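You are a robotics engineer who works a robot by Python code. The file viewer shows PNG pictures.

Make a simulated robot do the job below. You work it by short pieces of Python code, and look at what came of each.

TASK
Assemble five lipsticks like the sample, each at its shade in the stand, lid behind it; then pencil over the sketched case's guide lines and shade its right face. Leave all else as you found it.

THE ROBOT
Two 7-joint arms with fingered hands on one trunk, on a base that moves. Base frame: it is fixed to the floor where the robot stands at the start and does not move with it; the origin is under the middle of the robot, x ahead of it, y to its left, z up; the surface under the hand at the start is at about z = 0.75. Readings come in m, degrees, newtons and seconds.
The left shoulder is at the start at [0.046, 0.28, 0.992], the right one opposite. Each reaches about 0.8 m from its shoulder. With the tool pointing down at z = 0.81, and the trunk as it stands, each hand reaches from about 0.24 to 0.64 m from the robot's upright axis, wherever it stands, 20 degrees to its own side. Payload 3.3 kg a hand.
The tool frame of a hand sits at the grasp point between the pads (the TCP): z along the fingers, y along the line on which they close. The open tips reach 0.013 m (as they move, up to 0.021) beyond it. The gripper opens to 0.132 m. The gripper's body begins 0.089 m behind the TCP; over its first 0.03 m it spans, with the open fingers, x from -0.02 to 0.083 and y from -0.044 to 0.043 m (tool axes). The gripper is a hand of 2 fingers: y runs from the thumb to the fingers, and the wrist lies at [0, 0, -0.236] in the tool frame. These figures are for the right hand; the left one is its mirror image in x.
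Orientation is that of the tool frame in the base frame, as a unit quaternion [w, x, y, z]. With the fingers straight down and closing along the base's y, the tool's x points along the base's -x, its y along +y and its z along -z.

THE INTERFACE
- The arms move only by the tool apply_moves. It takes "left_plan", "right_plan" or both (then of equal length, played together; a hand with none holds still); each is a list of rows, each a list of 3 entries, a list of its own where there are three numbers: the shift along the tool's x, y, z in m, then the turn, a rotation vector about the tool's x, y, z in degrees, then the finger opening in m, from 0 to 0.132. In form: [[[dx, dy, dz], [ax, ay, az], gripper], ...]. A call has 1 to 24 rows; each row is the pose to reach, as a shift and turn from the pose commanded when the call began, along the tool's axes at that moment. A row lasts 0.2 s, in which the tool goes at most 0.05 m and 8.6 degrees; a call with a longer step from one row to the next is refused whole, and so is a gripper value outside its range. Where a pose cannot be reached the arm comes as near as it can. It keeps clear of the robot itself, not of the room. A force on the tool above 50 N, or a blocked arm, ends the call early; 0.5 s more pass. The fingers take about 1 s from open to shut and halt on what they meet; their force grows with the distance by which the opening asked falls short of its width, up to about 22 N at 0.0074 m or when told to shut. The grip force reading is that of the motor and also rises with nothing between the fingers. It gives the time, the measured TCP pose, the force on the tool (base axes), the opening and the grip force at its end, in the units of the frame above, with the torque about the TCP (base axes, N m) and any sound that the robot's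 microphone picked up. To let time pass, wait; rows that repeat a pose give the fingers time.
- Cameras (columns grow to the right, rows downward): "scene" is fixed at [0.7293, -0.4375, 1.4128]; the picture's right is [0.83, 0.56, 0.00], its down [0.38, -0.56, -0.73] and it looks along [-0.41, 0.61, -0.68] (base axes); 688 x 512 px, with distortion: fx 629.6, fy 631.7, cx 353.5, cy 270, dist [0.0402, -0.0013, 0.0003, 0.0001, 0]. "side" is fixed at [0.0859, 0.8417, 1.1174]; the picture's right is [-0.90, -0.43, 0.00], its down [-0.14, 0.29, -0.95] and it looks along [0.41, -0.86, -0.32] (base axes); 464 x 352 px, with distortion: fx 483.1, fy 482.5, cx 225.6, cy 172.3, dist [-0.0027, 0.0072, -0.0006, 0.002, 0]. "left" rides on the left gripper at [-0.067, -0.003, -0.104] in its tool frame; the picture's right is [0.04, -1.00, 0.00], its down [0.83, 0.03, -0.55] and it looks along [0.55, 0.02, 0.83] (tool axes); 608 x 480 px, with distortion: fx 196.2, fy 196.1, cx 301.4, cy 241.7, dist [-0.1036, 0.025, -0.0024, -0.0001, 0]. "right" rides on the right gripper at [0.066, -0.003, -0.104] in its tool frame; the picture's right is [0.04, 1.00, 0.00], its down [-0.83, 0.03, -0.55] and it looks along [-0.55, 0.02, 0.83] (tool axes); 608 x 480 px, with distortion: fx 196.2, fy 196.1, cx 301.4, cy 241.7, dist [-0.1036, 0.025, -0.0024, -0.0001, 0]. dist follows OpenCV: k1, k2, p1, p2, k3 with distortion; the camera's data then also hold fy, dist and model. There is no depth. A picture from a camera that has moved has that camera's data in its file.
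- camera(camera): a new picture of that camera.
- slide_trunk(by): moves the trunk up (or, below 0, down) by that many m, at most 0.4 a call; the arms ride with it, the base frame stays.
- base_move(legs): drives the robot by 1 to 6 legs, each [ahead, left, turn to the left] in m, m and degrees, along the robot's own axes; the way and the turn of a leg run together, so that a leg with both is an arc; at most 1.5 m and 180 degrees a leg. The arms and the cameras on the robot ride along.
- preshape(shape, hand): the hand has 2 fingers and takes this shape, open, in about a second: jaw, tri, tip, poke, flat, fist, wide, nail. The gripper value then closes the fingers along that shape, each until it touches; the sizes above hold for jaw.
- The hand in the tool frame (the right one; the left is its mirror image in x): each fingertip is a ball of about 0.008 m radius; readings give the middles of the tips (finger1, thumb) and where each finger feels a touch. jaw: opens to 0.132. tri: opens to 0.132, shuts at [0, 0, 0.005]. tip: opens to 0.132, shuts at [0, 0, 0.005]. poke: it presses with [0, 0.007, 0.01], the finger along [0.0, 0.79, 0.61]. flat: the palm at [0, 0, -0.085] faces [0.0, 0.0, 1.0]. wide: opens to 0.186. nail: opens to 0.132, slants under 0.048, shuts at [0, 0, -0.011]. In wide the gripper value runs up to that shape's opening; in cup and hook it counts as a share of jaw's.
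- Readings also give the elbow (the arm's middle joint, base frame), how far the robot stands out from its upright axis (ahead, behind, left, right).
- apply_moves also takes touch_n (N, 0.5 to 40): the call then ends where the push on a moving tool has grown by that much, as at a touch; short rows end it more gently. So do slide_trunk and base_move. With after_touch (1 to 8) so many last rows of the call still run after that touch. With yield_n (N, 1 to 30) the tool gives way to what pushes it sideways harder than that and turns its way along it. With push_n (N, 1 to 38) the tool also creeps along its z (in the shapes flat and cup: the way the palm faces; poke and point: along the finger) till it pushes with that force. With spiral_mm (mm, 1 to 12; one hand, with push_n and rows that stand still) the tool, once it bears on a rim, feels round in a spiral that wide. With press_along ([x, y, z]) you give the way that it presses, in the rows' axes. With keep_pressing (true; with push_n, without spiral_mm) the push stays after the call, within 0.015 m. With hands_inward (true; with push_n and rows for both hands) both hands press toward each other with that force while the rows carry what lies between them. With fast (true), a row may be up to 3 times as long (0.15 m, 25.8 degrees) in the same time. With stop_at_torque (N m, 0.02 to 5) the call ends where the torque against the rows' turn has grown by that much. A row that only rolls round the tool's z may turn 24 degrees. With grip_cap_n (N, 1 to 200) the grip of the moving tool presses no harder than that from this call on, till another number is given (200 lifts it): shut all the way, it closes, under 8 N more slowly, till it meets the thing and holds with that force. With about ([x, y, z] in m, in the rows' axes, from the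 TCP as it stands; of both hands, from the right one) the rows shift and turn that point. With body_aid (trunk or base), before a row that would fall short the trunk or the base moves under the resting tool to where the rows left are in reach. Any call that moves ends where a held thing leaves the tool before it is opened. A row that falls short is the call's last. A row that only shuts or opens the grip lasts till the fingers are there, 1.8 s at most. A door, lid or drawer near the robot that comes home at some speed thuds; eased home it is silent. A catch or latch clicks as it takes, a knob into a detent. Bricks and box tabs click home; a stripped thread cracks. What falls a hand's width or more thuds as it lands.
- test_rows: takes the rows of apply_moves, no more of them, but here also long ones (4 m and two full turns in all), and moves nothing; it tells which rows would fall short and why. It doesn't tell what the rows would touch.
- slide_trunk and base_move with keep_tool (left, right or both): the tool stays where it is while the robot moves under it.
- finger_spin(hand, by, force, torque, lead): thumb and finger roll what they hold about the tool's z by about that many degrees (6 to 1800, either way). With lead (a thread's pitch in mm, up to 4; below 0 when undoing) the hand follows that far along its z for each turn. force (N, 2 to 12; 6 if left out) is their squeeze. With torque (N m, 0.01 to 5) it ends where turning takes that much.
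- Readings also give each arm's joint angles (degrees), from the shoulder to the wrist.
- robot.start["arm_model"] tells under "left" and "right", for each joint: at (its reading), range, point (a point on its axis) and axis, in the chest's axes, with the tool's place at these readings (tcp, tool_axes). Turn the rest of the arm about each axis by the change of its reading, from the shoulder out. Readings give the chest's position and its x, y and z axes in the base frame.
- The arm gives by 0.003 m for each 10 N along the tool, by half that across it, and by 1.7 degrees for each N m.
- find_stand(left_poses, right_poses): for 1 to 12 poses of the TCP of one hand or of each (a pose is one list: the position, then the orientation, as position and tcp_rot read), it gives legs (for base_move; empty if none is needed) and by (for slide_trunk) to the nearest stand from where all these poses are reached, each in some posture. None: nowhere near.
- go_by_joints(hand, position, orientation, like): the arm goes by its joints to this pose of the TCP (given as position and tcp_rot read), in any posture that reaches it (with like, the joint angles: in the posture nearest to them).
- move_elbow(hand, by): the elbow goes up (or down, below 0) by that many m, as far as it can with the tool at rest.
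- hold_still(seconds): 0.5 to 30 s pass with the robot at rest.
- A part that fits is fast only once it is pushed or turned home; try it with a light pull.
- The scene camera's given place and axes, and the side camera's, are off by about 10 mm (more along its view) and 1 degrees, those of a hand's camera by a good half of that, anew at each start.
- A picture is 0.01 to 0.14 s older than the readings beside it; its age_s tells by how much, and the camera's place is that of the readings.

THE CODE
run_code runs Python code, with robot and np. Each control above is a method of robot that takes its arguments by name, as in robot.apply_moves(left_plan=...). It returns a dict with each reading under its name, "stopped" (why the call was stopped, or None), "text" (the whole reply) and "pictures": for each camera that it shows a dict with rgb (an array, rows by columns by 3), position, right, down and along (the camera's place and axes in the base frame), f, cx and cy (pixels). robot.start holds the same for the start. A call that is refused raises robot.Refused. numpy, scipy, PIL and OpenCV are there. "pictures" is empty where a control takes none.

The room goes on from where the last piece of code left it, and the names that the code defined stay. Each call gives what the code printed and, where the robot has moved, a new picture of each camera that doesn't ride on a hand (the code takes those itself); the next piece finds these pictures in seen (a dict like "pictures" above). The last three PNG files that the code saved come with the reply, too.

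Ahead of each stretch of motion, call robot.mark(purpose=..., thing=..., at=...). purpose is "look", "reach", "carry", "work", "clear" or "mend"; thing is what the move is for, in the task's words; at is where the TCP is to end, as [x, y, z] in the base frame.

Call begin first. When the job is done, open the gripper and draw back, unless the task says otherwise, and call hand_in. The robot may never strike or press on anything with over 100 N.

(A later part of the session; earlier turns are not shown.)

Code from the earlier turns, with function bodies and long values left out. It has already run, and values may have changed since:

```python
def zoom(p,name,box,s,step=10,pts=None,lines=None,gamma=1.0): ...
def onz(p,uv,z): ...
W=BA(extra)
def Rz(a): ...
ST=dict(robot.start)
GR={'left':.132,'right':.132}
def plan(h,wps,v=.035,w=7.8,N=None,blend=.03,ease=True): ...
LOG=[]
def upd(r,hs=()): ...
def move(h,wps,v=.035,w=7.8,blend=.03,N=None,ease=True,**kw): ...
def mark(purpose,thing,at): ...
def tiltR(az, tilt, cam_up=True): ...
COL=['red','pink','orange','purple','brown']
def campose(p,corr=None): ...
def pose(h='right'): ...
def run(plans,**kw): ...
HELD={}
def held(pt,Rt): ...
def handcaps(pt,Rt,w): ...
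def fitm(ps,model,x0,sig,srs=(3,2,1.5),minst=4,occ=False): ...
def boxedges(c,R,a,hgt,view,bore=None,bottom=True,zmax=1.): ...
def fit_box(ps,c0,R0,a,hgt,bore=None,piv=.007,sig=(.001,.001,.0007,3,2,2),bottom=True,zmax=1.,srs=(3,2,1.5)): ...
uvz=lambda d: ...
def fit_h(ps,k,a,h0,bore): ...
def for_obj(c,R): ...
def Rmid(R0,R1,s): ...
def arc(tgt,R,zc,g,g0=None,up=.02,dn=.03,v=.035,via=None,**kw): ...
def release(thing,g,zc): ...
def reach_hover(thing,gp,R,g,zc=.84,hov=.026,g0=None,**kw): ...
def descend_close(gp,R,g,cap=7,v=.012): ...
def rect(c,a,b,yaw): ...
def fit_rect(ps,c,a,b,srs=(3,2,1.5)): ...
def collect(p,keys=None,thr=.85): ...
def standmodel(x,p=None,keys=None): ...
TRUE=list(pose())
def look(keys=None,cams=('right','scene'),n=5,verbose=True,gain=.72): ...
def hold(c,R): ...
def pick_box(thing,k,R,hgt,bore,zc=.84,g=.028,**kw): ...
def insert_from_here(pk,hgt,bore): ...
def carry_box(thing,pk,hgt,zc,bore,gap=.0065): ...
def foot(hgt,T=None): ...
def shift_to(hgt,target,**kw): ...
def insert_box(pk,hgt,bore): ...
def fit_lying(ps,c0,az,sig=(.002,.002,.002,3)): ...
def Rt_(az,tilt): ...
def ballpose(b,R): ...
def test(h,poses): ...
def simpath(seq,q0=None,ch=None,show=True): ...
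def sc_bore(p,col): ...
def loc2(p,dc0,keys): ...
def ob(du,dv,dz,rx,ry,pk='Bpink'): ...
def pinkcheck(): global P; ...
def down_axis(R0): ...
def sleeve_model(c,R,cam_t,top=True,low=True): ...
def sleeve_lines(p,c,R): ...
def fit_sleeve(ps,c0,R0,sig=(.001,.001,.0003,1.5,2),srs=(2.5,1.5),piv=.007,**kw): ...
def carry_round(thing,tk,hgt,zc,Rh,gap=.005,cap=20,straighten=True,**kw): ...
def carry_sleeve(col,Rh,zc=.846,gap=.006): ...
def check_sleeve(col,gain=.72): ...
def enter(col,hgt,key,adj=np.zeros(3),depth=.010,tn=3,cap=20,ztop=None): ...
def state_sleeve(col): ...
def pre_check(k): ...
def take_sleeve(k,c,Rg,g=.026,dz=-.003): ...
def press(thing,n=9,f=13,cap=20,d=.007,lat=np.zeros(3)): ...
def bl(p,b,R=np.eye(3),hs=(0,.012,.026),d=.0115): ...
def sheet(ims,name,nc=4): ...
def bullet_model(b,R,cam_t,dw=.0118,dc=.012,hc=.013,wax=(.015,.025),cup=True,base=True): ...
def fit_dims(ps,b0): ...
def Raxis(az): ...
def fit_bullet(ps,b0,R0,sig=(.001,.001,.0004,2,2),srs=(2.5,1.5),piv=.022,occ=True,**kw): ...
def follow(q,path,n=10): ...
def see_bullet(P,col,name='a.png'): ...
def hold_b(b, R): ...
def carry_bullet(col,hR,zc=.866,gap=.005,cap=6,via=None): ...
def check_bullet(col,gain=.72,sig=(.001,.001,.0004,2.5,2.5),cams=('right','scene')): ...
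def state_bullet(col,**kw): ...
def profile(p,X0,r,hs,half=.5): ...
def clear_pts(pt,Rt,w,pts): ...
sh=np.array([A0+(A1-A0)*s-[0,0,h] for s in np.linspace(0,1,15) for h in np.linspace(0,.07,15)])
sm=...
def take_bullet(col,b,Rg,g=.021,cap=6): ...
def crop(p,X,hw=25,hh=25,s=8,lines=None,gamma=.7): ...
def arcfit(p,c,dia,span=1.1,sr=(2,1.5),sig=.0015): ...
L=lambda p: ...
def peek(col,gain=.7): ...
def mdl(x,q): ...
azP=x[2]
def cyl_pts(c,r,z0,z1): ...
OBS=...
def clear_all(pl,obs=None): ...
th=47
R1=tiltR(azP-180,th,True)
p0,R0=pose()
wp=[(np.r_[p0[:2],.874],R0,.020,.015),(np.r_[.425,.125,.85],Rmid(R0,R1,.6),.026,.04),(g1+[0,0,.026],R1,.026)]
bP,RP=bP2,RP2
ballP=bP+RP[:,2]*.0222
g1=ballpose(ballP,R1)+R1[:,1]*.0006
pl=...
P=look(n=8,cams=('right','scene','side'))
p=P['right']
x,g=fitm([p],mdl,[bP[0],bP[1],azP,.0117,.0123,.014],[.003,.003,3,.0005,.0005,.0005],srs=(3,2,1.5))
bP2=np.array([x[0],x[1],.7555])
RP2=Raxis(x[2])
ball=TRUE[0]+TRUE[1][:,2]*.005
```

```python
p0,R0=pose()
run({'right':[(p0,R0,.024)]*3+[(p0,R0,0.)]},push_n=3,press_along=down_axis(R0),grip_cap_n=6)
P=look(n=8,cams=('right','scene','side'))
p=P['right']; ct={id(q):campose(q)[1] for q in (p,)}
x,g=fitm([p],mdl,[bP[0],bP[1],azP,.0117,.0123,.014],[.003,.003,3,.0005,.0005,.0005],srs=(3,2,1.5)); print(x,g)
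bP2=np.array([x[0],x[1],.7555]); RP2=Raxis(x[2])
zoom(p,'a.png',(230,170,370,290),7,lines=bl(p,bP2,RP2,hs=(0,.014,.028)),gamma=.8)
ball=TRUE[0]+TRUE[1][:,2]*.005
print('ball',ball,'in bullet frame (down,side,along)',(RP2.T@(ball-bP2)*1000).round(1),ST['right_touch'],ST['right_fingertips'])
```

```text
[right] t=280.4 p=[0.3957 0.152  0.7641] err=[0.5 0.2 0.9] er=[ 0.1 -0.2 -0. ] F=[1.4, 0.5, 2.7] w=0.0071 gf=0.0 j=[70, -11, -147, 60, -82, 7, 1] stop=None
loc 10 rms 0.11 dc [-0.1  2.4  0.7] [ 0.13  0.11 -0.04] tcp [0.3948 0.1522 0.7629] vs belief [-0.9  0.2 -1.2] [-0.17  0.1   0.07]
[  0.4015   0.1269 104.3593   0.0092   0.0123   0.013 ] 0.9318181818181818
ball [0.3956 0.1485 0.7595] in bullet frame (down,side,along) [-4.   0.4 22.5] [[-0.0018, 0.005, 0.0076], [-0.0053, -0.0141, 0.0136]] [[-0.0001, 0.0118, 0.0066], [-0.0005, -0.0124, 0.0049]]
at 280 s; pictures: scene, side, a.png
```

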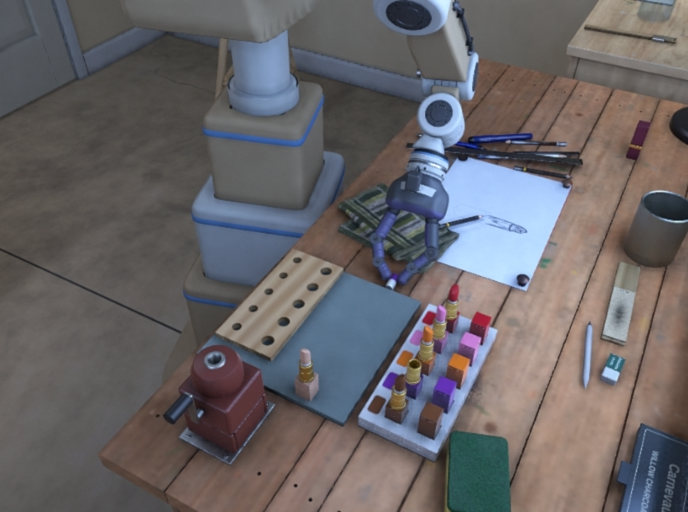

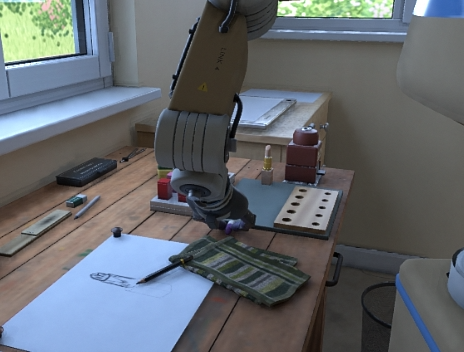

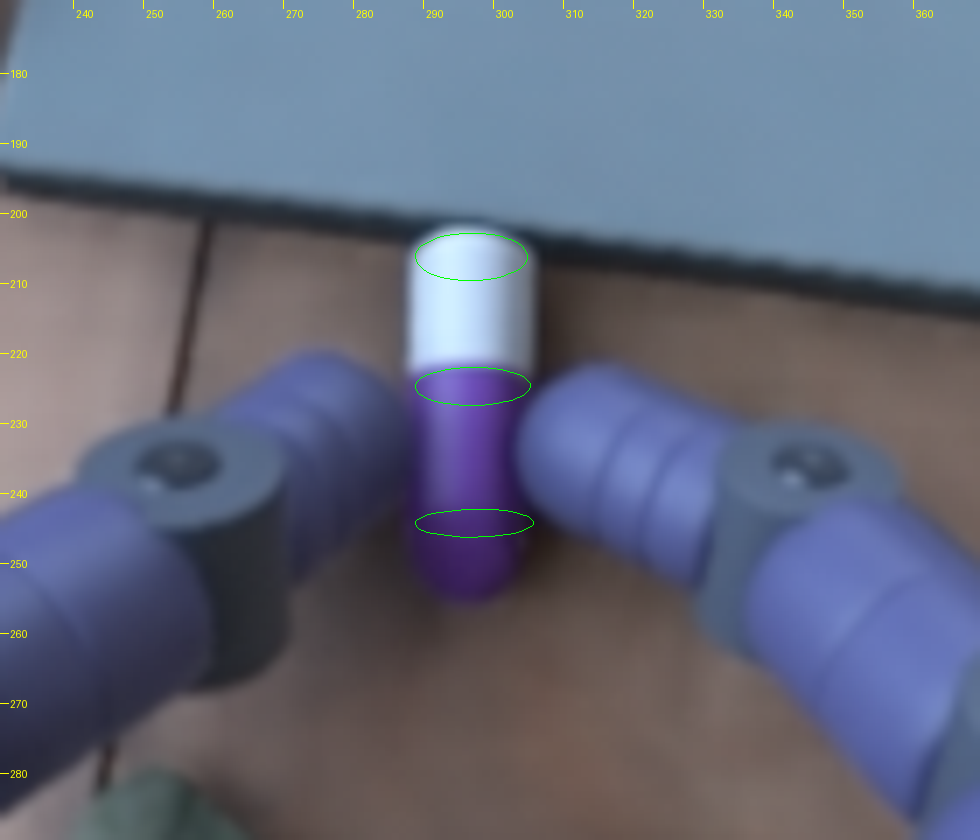

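```python
p0,R0=pose()
R2_=tiltR(80,90-th,False)
mark('carry','purple bullet',ballpose(W['Tpurple']+[0,0,.0125],R2_))
run({'right':[(p0,R0,0.)]*2+[(p0+[0,0,d],R0,0.) for d in(.002,.005,.009,.014)]},grip_cap_n=6)
P=look(n=8,cams=('right','scene','side'))
print(ST['right_touch'],ST['right_fingertips'])
ball=TRUE[0]+TRUE[1][:,2]*.005
b0=ball+R0[:,1]*(-.0005)-[0,0,.003]-RP[:,2]*.0222
b2,R2,x,g=fit_bullet([P['right'],P['scene']],b0,RP,sig=(.0015,.001,.001,3,5),srs=(3,2,1.5)); print(x,g,R2[:,2],'ball in bullet',(R2.T@(ball-b2)*1000).round(1))
L=lambda p:bl(p,b2,R2,hs=(0,.0135,.028),d=.012)
sheet([crop(P['right'],b2+R2[:,2]*.015,30,36,9,lines=L(P['right'])),crop(P['scene'],b2+R2[:,2]*.015,18,18,18,lines=L(P['scene'])),crop(P['side'],b2+R2[:,2]*.015,14,18,18,lines=L(P['side']))],'a.png')
```

```text
[right] t=282.7 p=[0.3963 0.1496 0.7753] err=[ 1.3 -2.5 -2. ] er=[0.2 0.1 0.1] F=[0.8, 0.4, 0.6] w=0.0057 gf=2.3 j=[73, -9, -145, 65, -83, 6, 3] stop=None
loc 11 rms 0.1 dc [-0.2  1.9  0.1] [ 0.19  0.07 -0.03] tcp [0.3947 0.15   0.7754] vs belief [-0.4 -2.1 -1.8] [0.01 0.12 0.02]
[[-0.0021, 0.0059, 0.0072], [-0.0023, -0.0046, 0.0072]] [[0.0, 0.0116, 0.0064], [0.0, -0.0124, 0.0042]]
[ 0.0024 -0.0003 -0.0003 -1.5194  3.1223] 0.9787234042553191 [-0.2401  0.9692 -0.0545] ball in bullet [-5.4  0.7 22.2]
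at 283 s; pictures: scene, side, a.png
```

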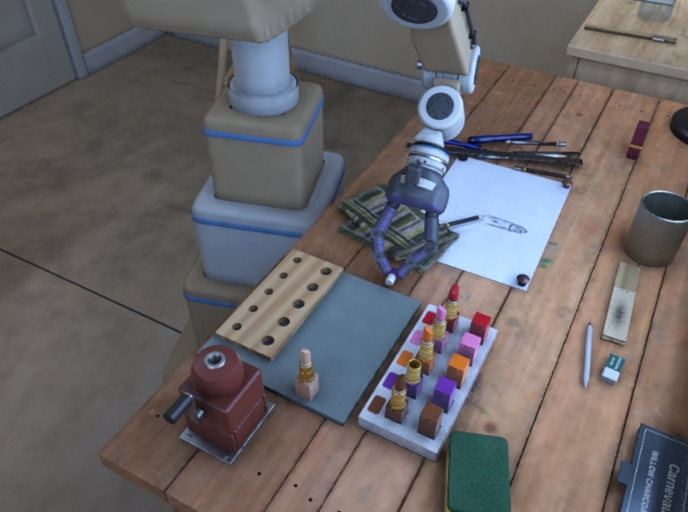

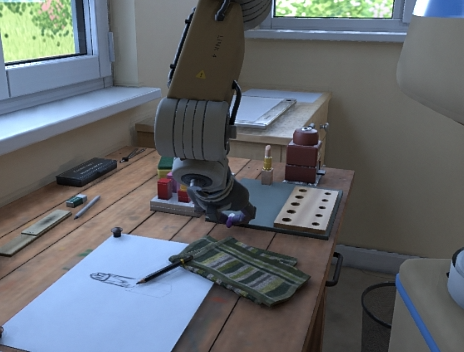

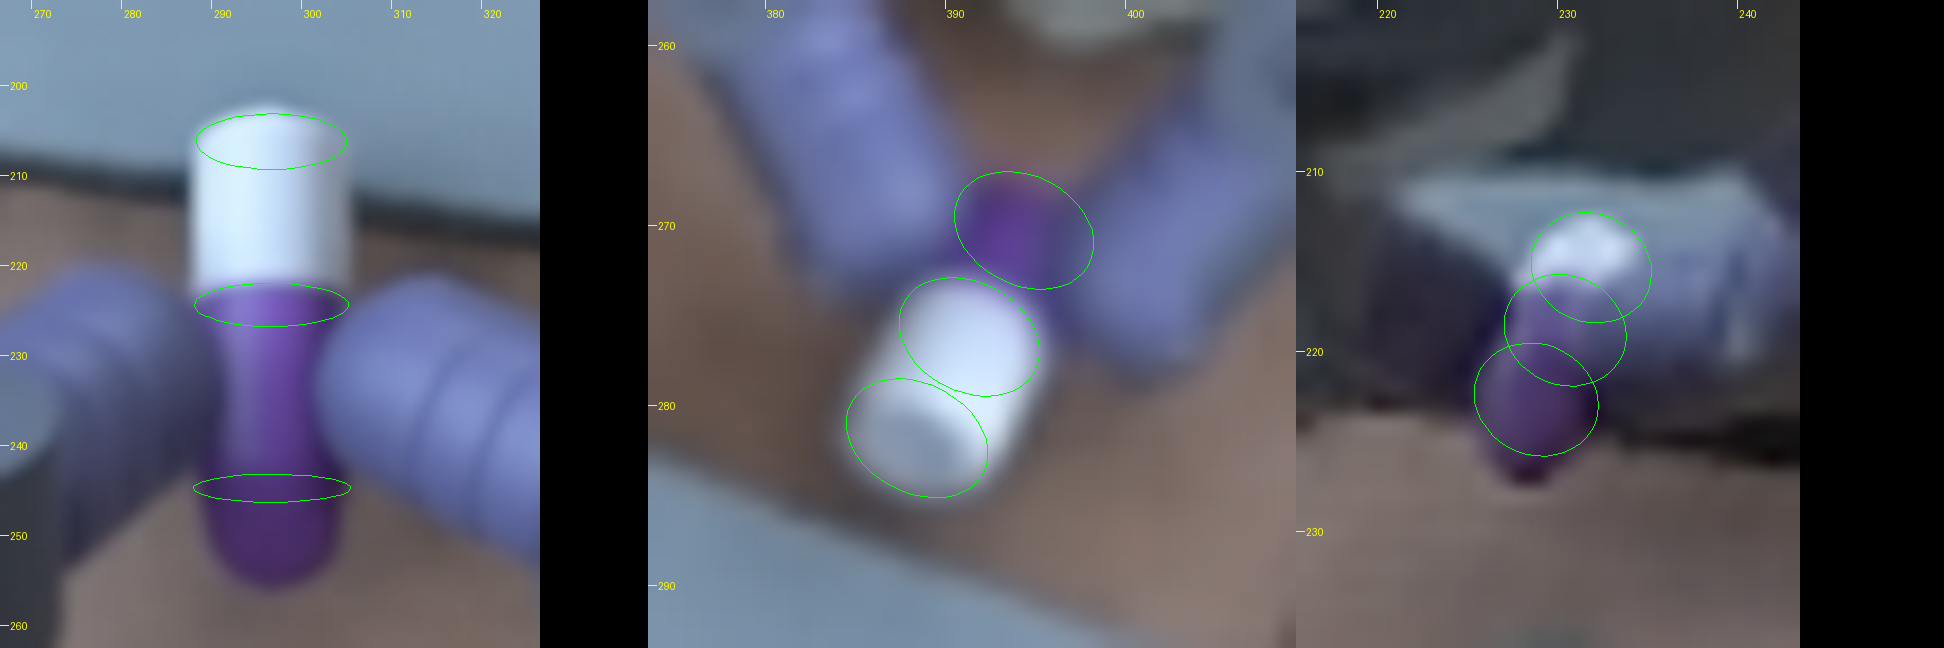

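```python
hold(b2,R2); H0={k:v.copy() for k,v in HELD.items()}; Pprev=P
# hand orientation that stands the bullet upright, leaning from azimuth 80
def upright_R(az):
    a=HELD['R'][:,2]; z=np.array([0,0,1.]); h=z-a*(z@a); h/=np.linalg.norm(h)
    Mt=np.c_[h,np.cross(a,h),a]; Mw=Rz(az); return Mw@Mt.T
R2_=upright_R(80); print(R2_[:,2],R2_[:,1])
p0,R0=pose(); Rm=Rmid(R0,R2_,.75)
mid=np.array([.425,.105,.805])
hp=W['Tpurple']+[0,0,.006]-R2_@HELD['c']
print(test('right',[(mid,Rm),(np.r_[.465,.03,.875],Rmid(R0,R2_,.92)),(hp+[0,0,.025],R2_),(hp,R2_),(hp-[0,0,.016],R2_)]))
pl=plan('right',[(mid,Rm,0.)],v=.03,w=7.5); print(clear_all(pl))
run({'right':pl},grip_cap_n=6)
def inhand(P,sig=(.0015,.001,.001,3,5),cams=('right','scene')):
    ball=TRUE[0]+TRUE[1][:,2]*.005; b,R=held(*TRUE)
    b2,R2,x,g=fit_bullet([P[c] for c in cams],b,R,sig=sig,srs=(2.5,1.5)); print((x[:3]*1000).round(2),x[3:].round(2),g,R2[:,2],'ball in bullet',(R2.T@(ball-b2)*1000).round(1),ST['right_touch'])
    L=lambda p:bl(p,b2,R2,hs=(0,.0135,.028),d=.012)
    sheet([crop(P['right'],b2+R2[:,2]*.015,30,36,9,lines=L(P['right'])),crop(P['scene'],b2+R2[:,2]*.015,18,18,18,lines=L(P['scene'])),crop(P['side'],b2+R2[:,2]*.015,14,18,18,lines=L(P['side']))],'a.png')
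    return b2,R2
P=look(n=8,cams=('right','scene','side'))
b2,R2=inhand(P)
```

```text
[ 0.1245  0.7061 -0.6971] [-0.9778  0.2067  0.0348]
every row is in reach
[93, 87, 78, 69, 60, 51, 44, 38, 35, 35, 35]
   >> stopped in row 9 (right hand): the held thing left the tool; the commanded pose is now the measured one
[right] t=284.8 p=[0.4161 0.1197 0.7962] err=[-8.9 14.7 -8.8] er=[-24.2  -0.7   4.9] F=[-0.8, 0.3, -0.2] w=0.0 gf=4.8 j=[83, 53, -122, 111, -55, -22, -12] stop=stopped in row 9 (right hand): the held thing left the tool; the commanded pose is now the measured one
loc 6 rms 0.14 dc [ 0.3 -1.   0.2] [ 0.08  0.09 -0.01] tcp [0.4144 0.1191 0.7944] vs belief [-1.7 -0.6 -1.8] [-0.15  0.03  0.16]
[-0.46  1.19 -0.62] [-0.25  0.91] 0.75 [-0.089   0.7461  0.6598] ball in bullet [-5.  -0.4 22.8] [[-0.0021, 0.0059, 0.0072], [-0.0023, -0.0046, 0.0072]]
at 292 s; pictures: scene, side, a.png
```

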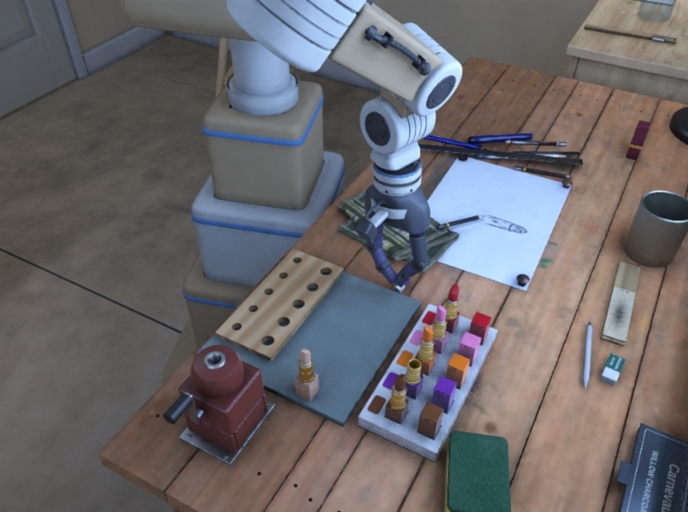

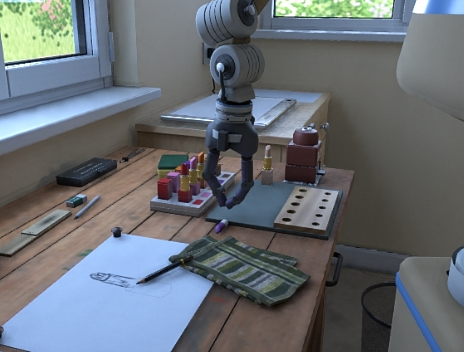

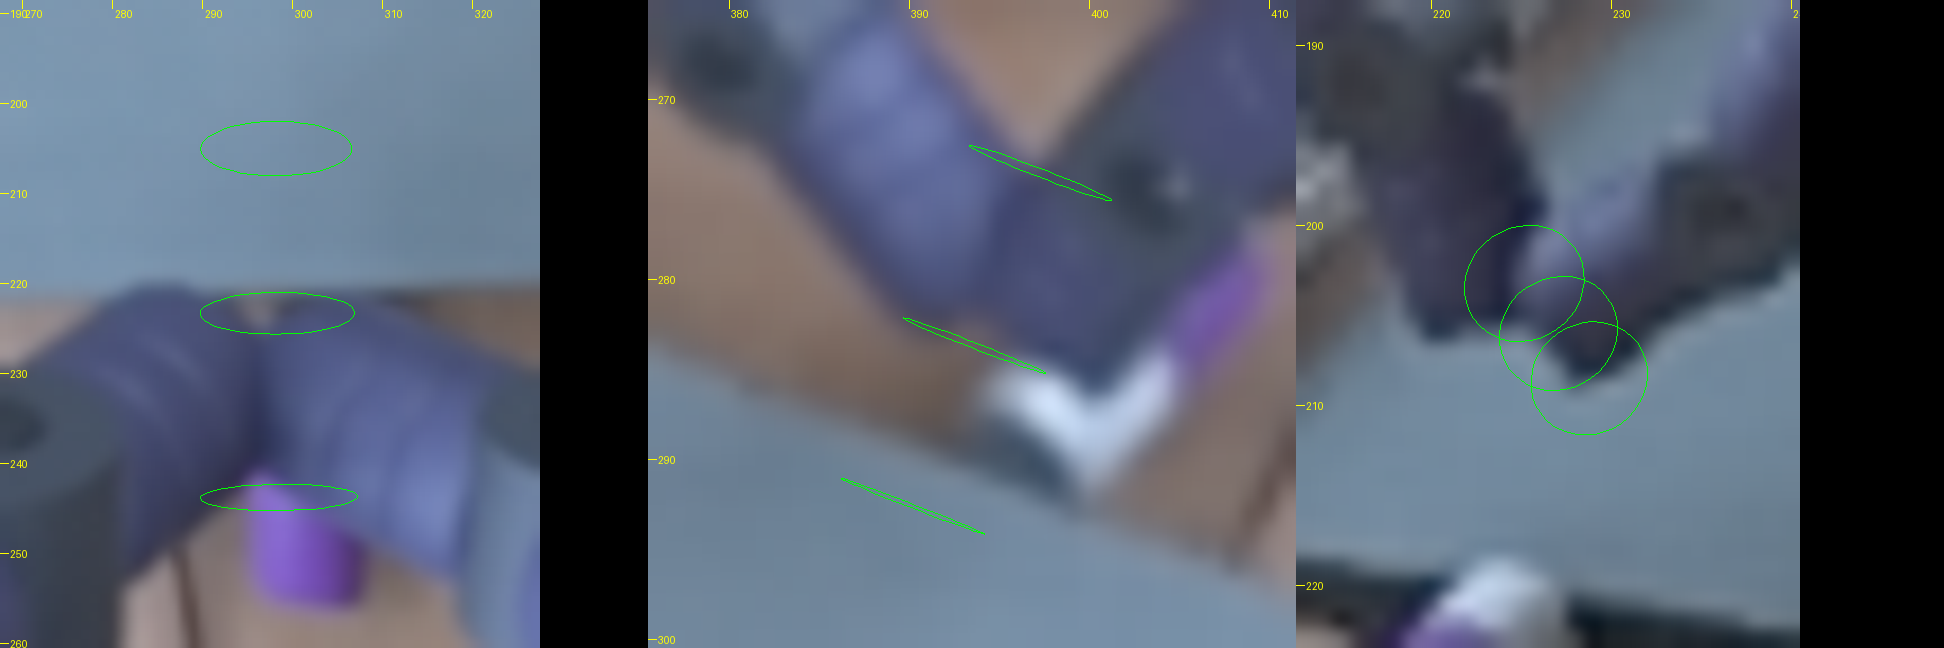

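```python
P=look(n=10,cams=('right','scene','side'),gain=.7)
b0=onz(P['scene'],(396.8,289.5),.7548); t0=onz(P['scene'],(407,279.5),.7548); print(b0,t0)
az0=np.degrees(np.arctan2(*(t0-b0)[[1,0]]))
bP,RP,x,g=fit_bullet([P['right'],P['scene'],P['side']],b0,Raxis(az0),sig=(.0003,.002,.002,5,.5),srs=(3,2,1.5)); azP=np.degrees(np.arctan2(RP[1,2],RP[0,2])); print(bP,azP,g)
L=lambda p:bl(p,bP,RP,hs=(0,.0135,.028),d=.012)
sheet([crop(P['right'],bP+RP[:,2]*.015,30,36,9,lines=L(P['right'])),crop(P['scene'],bP+RP[:,2]*.015,18,18,18,lines=L(P['scene'])),crop(P['side'],bP+RP[:,2]*.015,14,18,18,lines=L(P['side']))],'a.png')
print(LOG[-1][-900:])
p0,R0=pose()
for th in(47,42):
    R1=tiltR(azP-180,th,True); ballP=bP+RP[:,2]*.022+[0,0,.003]; g1=ballP+R1[:,2]*.011
    print(th,test('right',[(g1+[0,0,.03],R1),(g1,R1)]),follow(np.array(ST['right_joint angles']),[(p0,R0),(g1+[0,0,.03],R1),(g1,R1)])[:2])
```

```text
loc 6 rms 0.16 dc [ 0.4 -0.9  0.3] [ 0.09  0.09 -0.01] tcp [0.4144 0.1192 0.7944] vs belief [-0.5 -0.1 -0.5] [-0.05  0.    0.04]
[0.4134 0.1302 0.7548] [0.4146 0.1568 0.7548]
[0.4134 0.1283 0.7543] 90.01159692866936 0.9861111111111112
7.3, -78.3, 50.0, -125.3]
left_elbow: [0.0813, 0.7172, 1.4607]
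right_position: [0.4161, 0.1197, 0.7962]
right_tcp_rot: [0.019, -0.704, 0.709, -0.037]
right_contact_force: [-0.8, 0.3, -0.2]
right_ft_torque: [0.02, 0.0, 0.0]
right_gripper_width: 0.0
right_gripper_force: 4.8
right_shape: jaw
right_fingertips: [[-0.0003, 0.0056, 0.0064], [-0.0005, -0.0068, 0.0054]]
right_joint angles: [83.0, 52.6, -122.2, 111.2, -55.4, -22.4, -11.8]
right_elbow: [0.3841, -0.039, 1.217]
right joints allow a turn about the tool's z of: [190.0, -160.0]
trunk travel left (down, up): [-0.54, 0.221]
robot x, y, heading: [-0.0065, 0.3318, 23.0]
stands out: [0.525, 0.296, 0.393, 0.571]
chest position: [0.0015, 0.3351, 1.2587]
chest axes: [[0.9184, 0.3954, -0.0166], [-0.3955, 0.9185, 0.0], [0.0152, 0.0066, 0.9999]]
stopped in row 9 (right hand): the held thing left the tool; the commanded pose is now the measured one
47 right hand would fall short: row 2 (row 2: joint 3, 5 at its end (1 is at the shoulder); short by 0.021 m and 1.0 degrees; another posture of the arm reaches the last pose; with body_aid the robot looks for a place from which the rows are in reach) (array([  61.443 ,  -11.518 , -147.    ,   30.4123,  -84.    ,   13.8396,  -14.1029]), np.float64(0.004966865666642352))
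42 every row is in reach (array([  66.8839,   -5.4217, -141.133 ,   44.591 ,  -80.7573,    9.1859,   -7.7067]), np.float64(0.00026651945561998467))
at 305 s; pictures: scene, side, a.png
```

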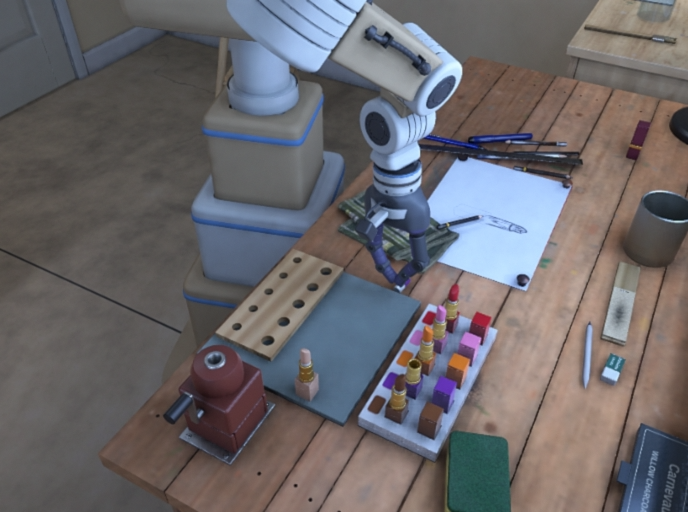

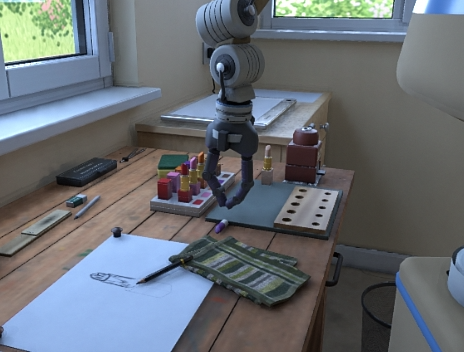

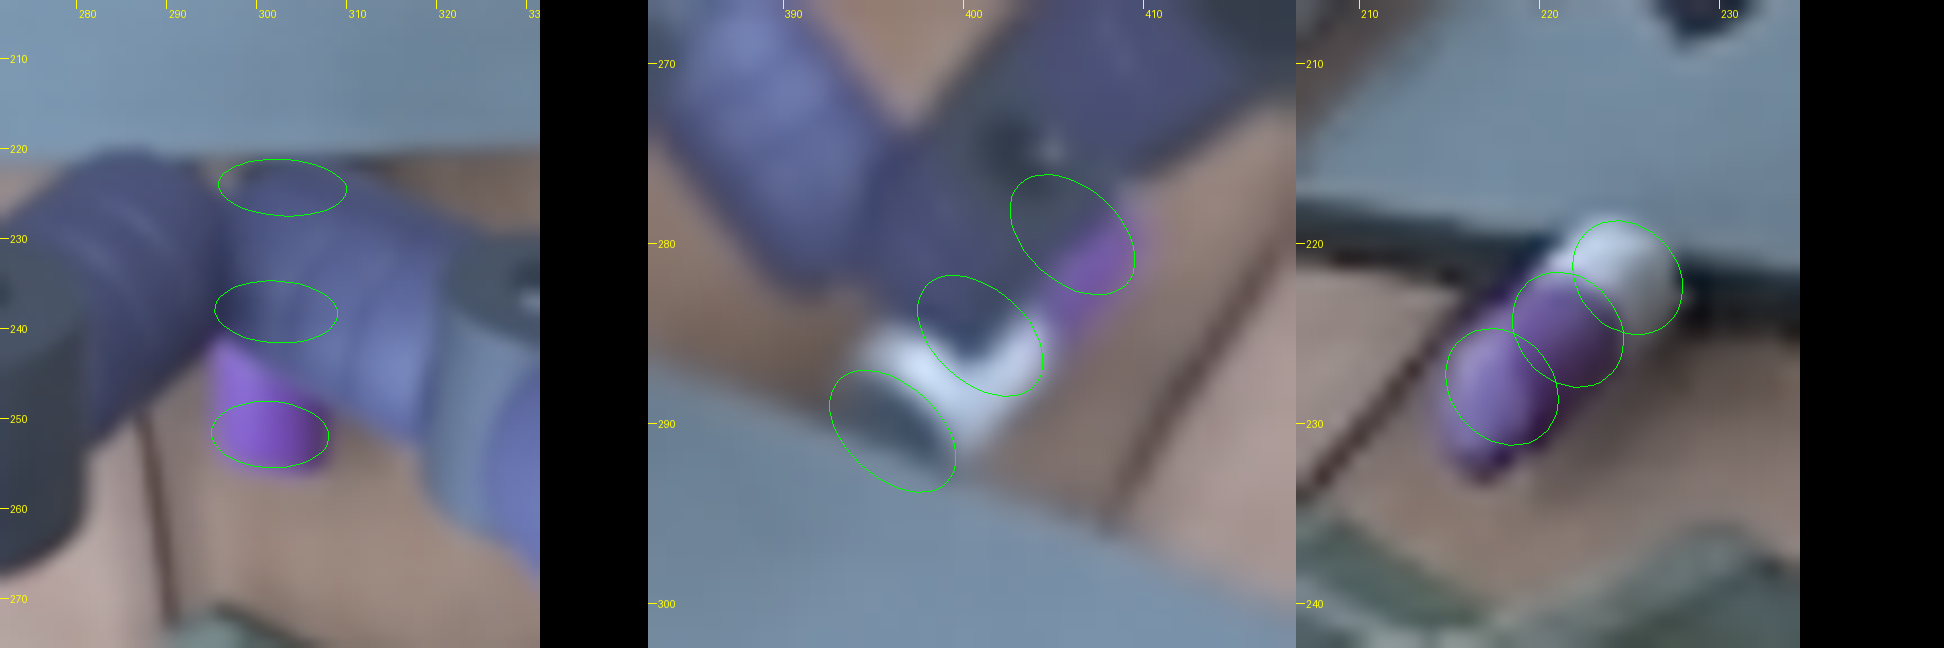

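```python
th=40
R1=tiltR(azP-180+3,th,True); ballP=bP+RP[:,2]*.022; ballP[2]=.7565
g1=ballP+R1[:,2]*.011
mark('mend','purple bullet',g1)
move('right',[(g1+[0,0,.042],R1,.03)],v=.03)
r=robot.preshape(shape='nail',hand='right'); upd(r,('right',)); GR['right']=r['right_gripper_width']; print(r['right_fingertips'],r['right_shape'])
print(r['text'][-500:])
```

```text
[right] t=307.5 p=[0.4156 0.1441 0.7921] err=[1.9 0.9 2. ] er=[ 0.1  0.2 -0.2] F=[0.2, 0.0, -0.3] w=0.0301 gf=0.0 j=[78, 2, -136, 70, -82, 5, 2] stop=None
[right] t=308.4 p=[0.4157 0.1441 0.7919] F=[0.2, -0.5, -0.4] w=0.1246 gf=0.1 j=[78.1, 2.2, -136.3, 69.7, -81.6, 4.6, 1.9] stop=None
[[0.0002, 0.0727, 0.0057], [0.0, -0.0746, 0.0054]] nail
_gripper_width: 0.1246
right_gripper_force: 0.1
right_shape: nail
right_fingertips: [[0.0002, 0.0727, 0.0057], [0.0, -0.0746, 0.0054]]
right_joint angles: [78.1, 2.2, -136.3, 69.7, -81.6, 4.6, 1.9]
right_elbow: [0.378, 0.2016, 1.1763]
trunk travel left (down, up): [-0.54, 0.221]
robot x, y, heading: [-0.0065, 0.3318, 23.0]
stands out: [0.524, 0.296, 0.393, 0.381]
chest position: [0.0003, 0.3361, 1.2573]
chest axes: [[0.9182, 0.3957, -0.0162], [-0.3957, 0.9184, -0.0002], [0.0148, 0.0066, 0.9999]]
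at 309 s; pictures: scene, side
```

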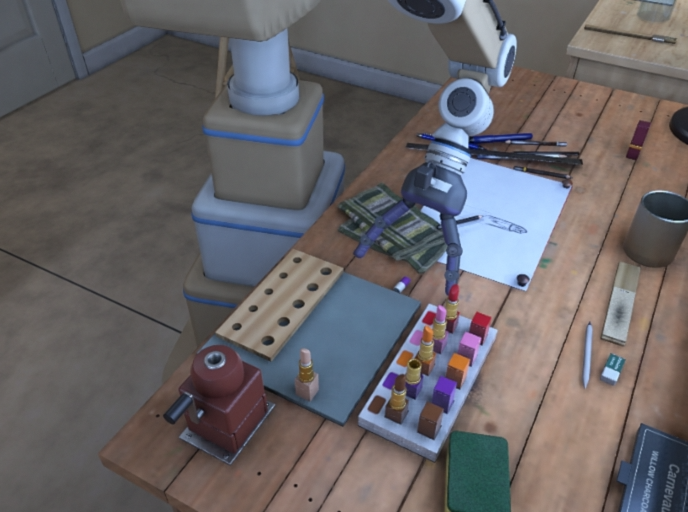

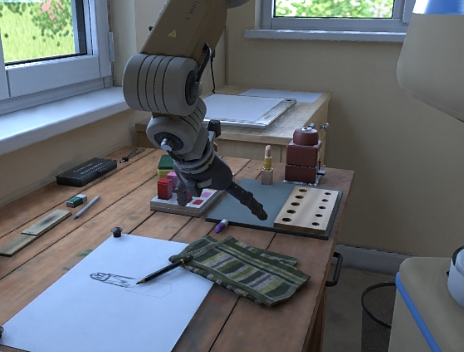

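```python
p0,R0=pose()
run({'right':[(p0,R0,.06),(p0-[0,0,.004],R0,.03),(p0-[0,0,.010],R0,.024),(p0-[0,0,.016],R0,.024),(p0-[0,0,.018],R0,.024)]})
print(ST['right_fingertips'])
P=look(n=8,cams=('right','scene','side'))
bP2,RP2,x,g=fit_bullet([P['right'],P['scene']],bP,Raxis(azP),sig=(.0003,.002,.002,5,.5),srs=(3,2,1.5),occ=False); azP2=np.degrees(np.arctan2(RP2[1,2],RP2[0,2])); print(bP2,azP2,g)
zoom(P['right'],'a.png',(220,170,380,300),7,lines=bl(P['right'],bP2,RP2,hs=(0,.0135,.028)),gamma=.7)
sheet([crop(P['scene'],TRUE[0],36,36,11),crop(P['side'],TRUE[0],30,30,13,gamma=.5)],'b.png')
```

```text
[right] t=311.2 p=[0.4158 0.1448 0.7713] err=[ 2.1  1.6 -0.8] er=[ 0.1  0.2 -0.2] F=[0.9, -0.4, -0.4] w=0.026 gf=0.0 j=[75, 1, -138, 64, -80, 5, 0] stop=None
[[0.0002, 0.0187, -0.0103], [-0.0002, -0.0225, -0.0118]]
loc 11 rms 0.11 dc [0.7 2.4 0.6] [ 0.11  0.15 -0.  ] tcp [0.4138 0.1447 0.7711] vs belief [ 0.   1.5 -1. ] [ 0.06  0.22 -0.05]
[0.4134 0.1292 0.7544] 91.43848821555721 0.7613636363636364
at 311 s; pictures: scene, side, a.png, b.png
```

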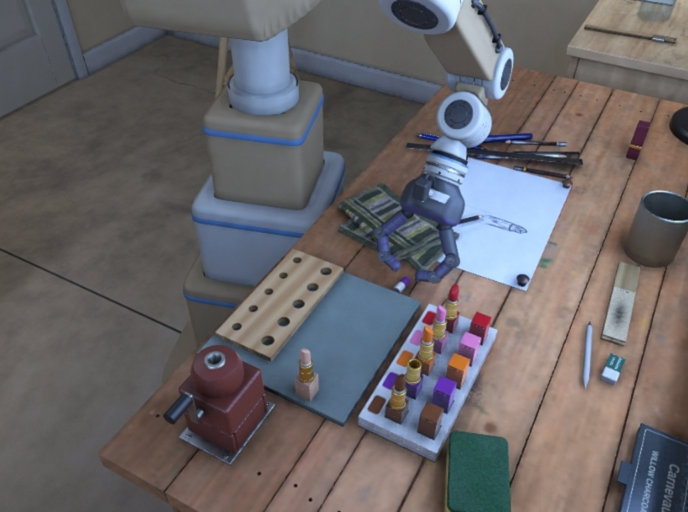

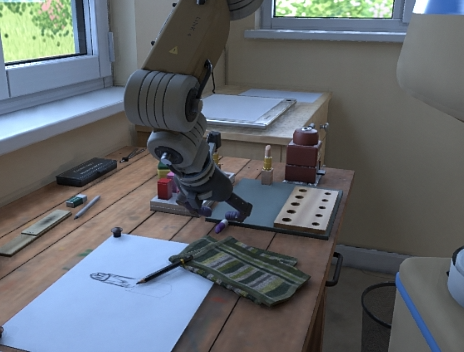

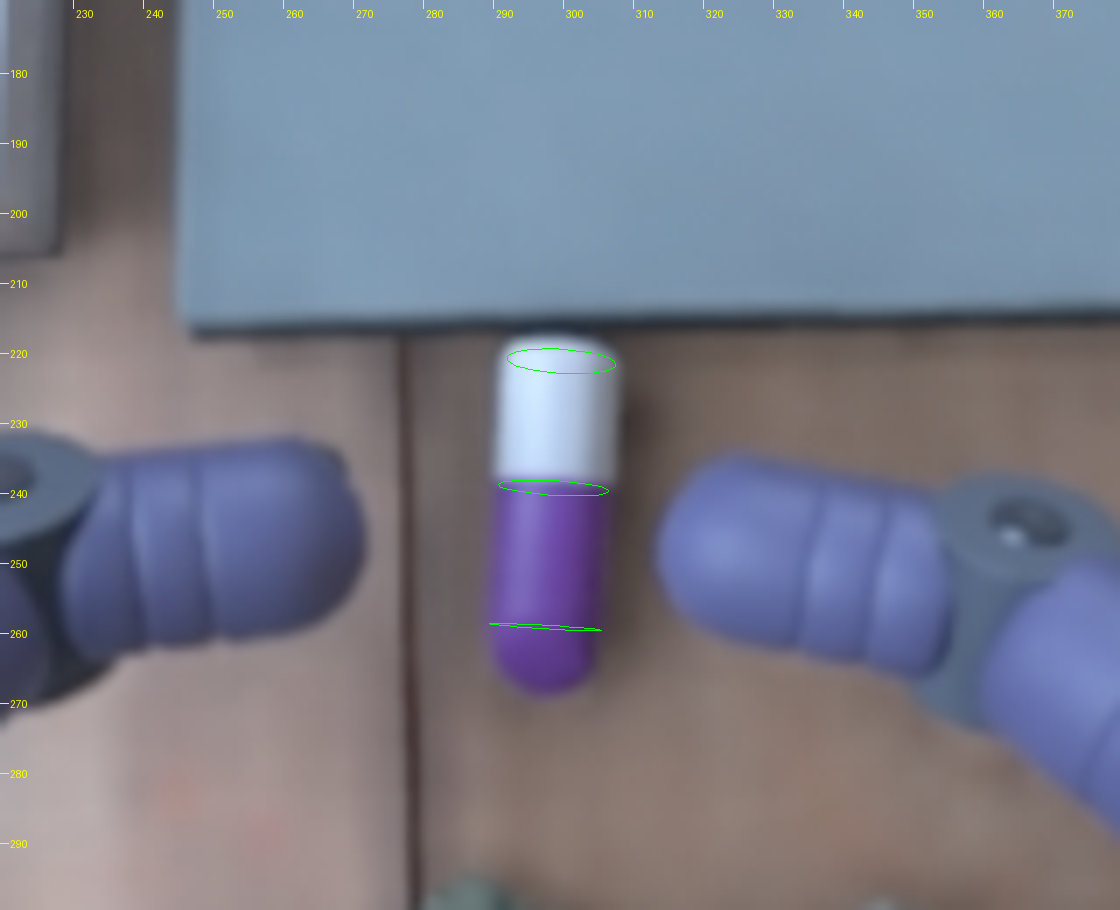

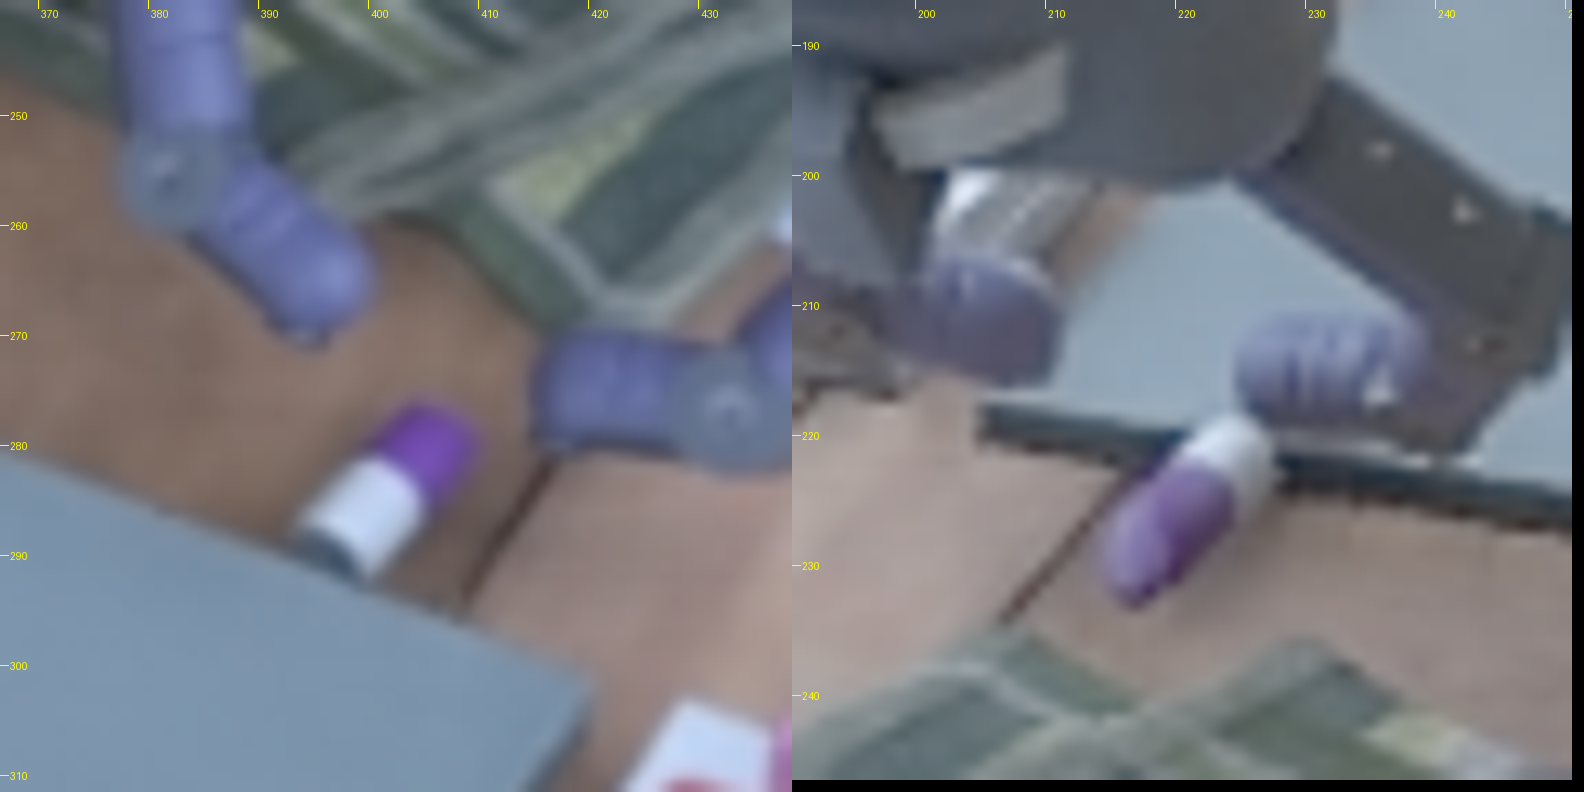

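```python
bP,RP,azP=bP2,RP2,azP2
TIPC=np.array([0,-.0012,-.011])
ballP=bP+RP[:,2]*.022; ballP[2]=.7565
g1=ballP-R1@TIPC
pl=plan('right',[(g1+[0,0,.010],R1,.024,.005),(g1+[0,0,.005],R1,.024)],v=.009,ease=False)+[(g1+[0,0,d],R1,.024) for d in (.003,.0015,0,-.0015)]
run({'right':pl},touch_n=2.5)
print(ST['right_fingertips'],ST['right_touch'])
P=look(n=8,cams=('right','scene','side'))
for t in ST['right_fingertips']: print('tip',TRUE[0]+TRUE[1]@np.array(t))
for t in ST['right_touch']:
    if t: print('touch',TRUE[0]+TRUE[1]@np.array(t))
zoom(P['right'],'a.png',(220,170,380,300),7,lines=bl(P['right'],bP2,RP2,hs=(0,.0135,.028)),gamma=.7)
sheet([crop(P['scene'],TRUE[0],36,36,11),crop(P['side'],TRUE[0],30,30,13,gamma=.5)],'b.png')
```

```text
[right] t=313.3 p=[0.4133 0.1441 0.7508] err=[1.3 0.  4.2] er=[ 0.2  0.2 -0.1] F=[0.8, -0.5, 0.5] w=0.0242 gf=0.1 j=[71, -2, -140, 58, -78, 5, -2] stop=stopped in row 7 (right hand): the force on the tool changed by as much as was asked; the commanded pose now lies on the row's line, as far along as the tool got
[[0.0002, 0.02, -0.0112], [-0.0003, -0.021, -0.0106]] [None, [-0.0052, -0.0143, -0.0029]]
loc 9 rms 0.12 dc [ 0.   1.  -0.3] [ 0.09  0.09 -0.1 ] tcp [0.4125 0.1451 0.7502] vs belief [-0.8  1.  -0.6] [-0.12 -0.01  0.07]
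tip [0.3922 0.1512 0.759 ]
tip [0.4331 0.1533 0.7581]
touch [0.4265 0.1517 0.7491]
at 313 s; pictures: scene, side, a.png, b.png
```

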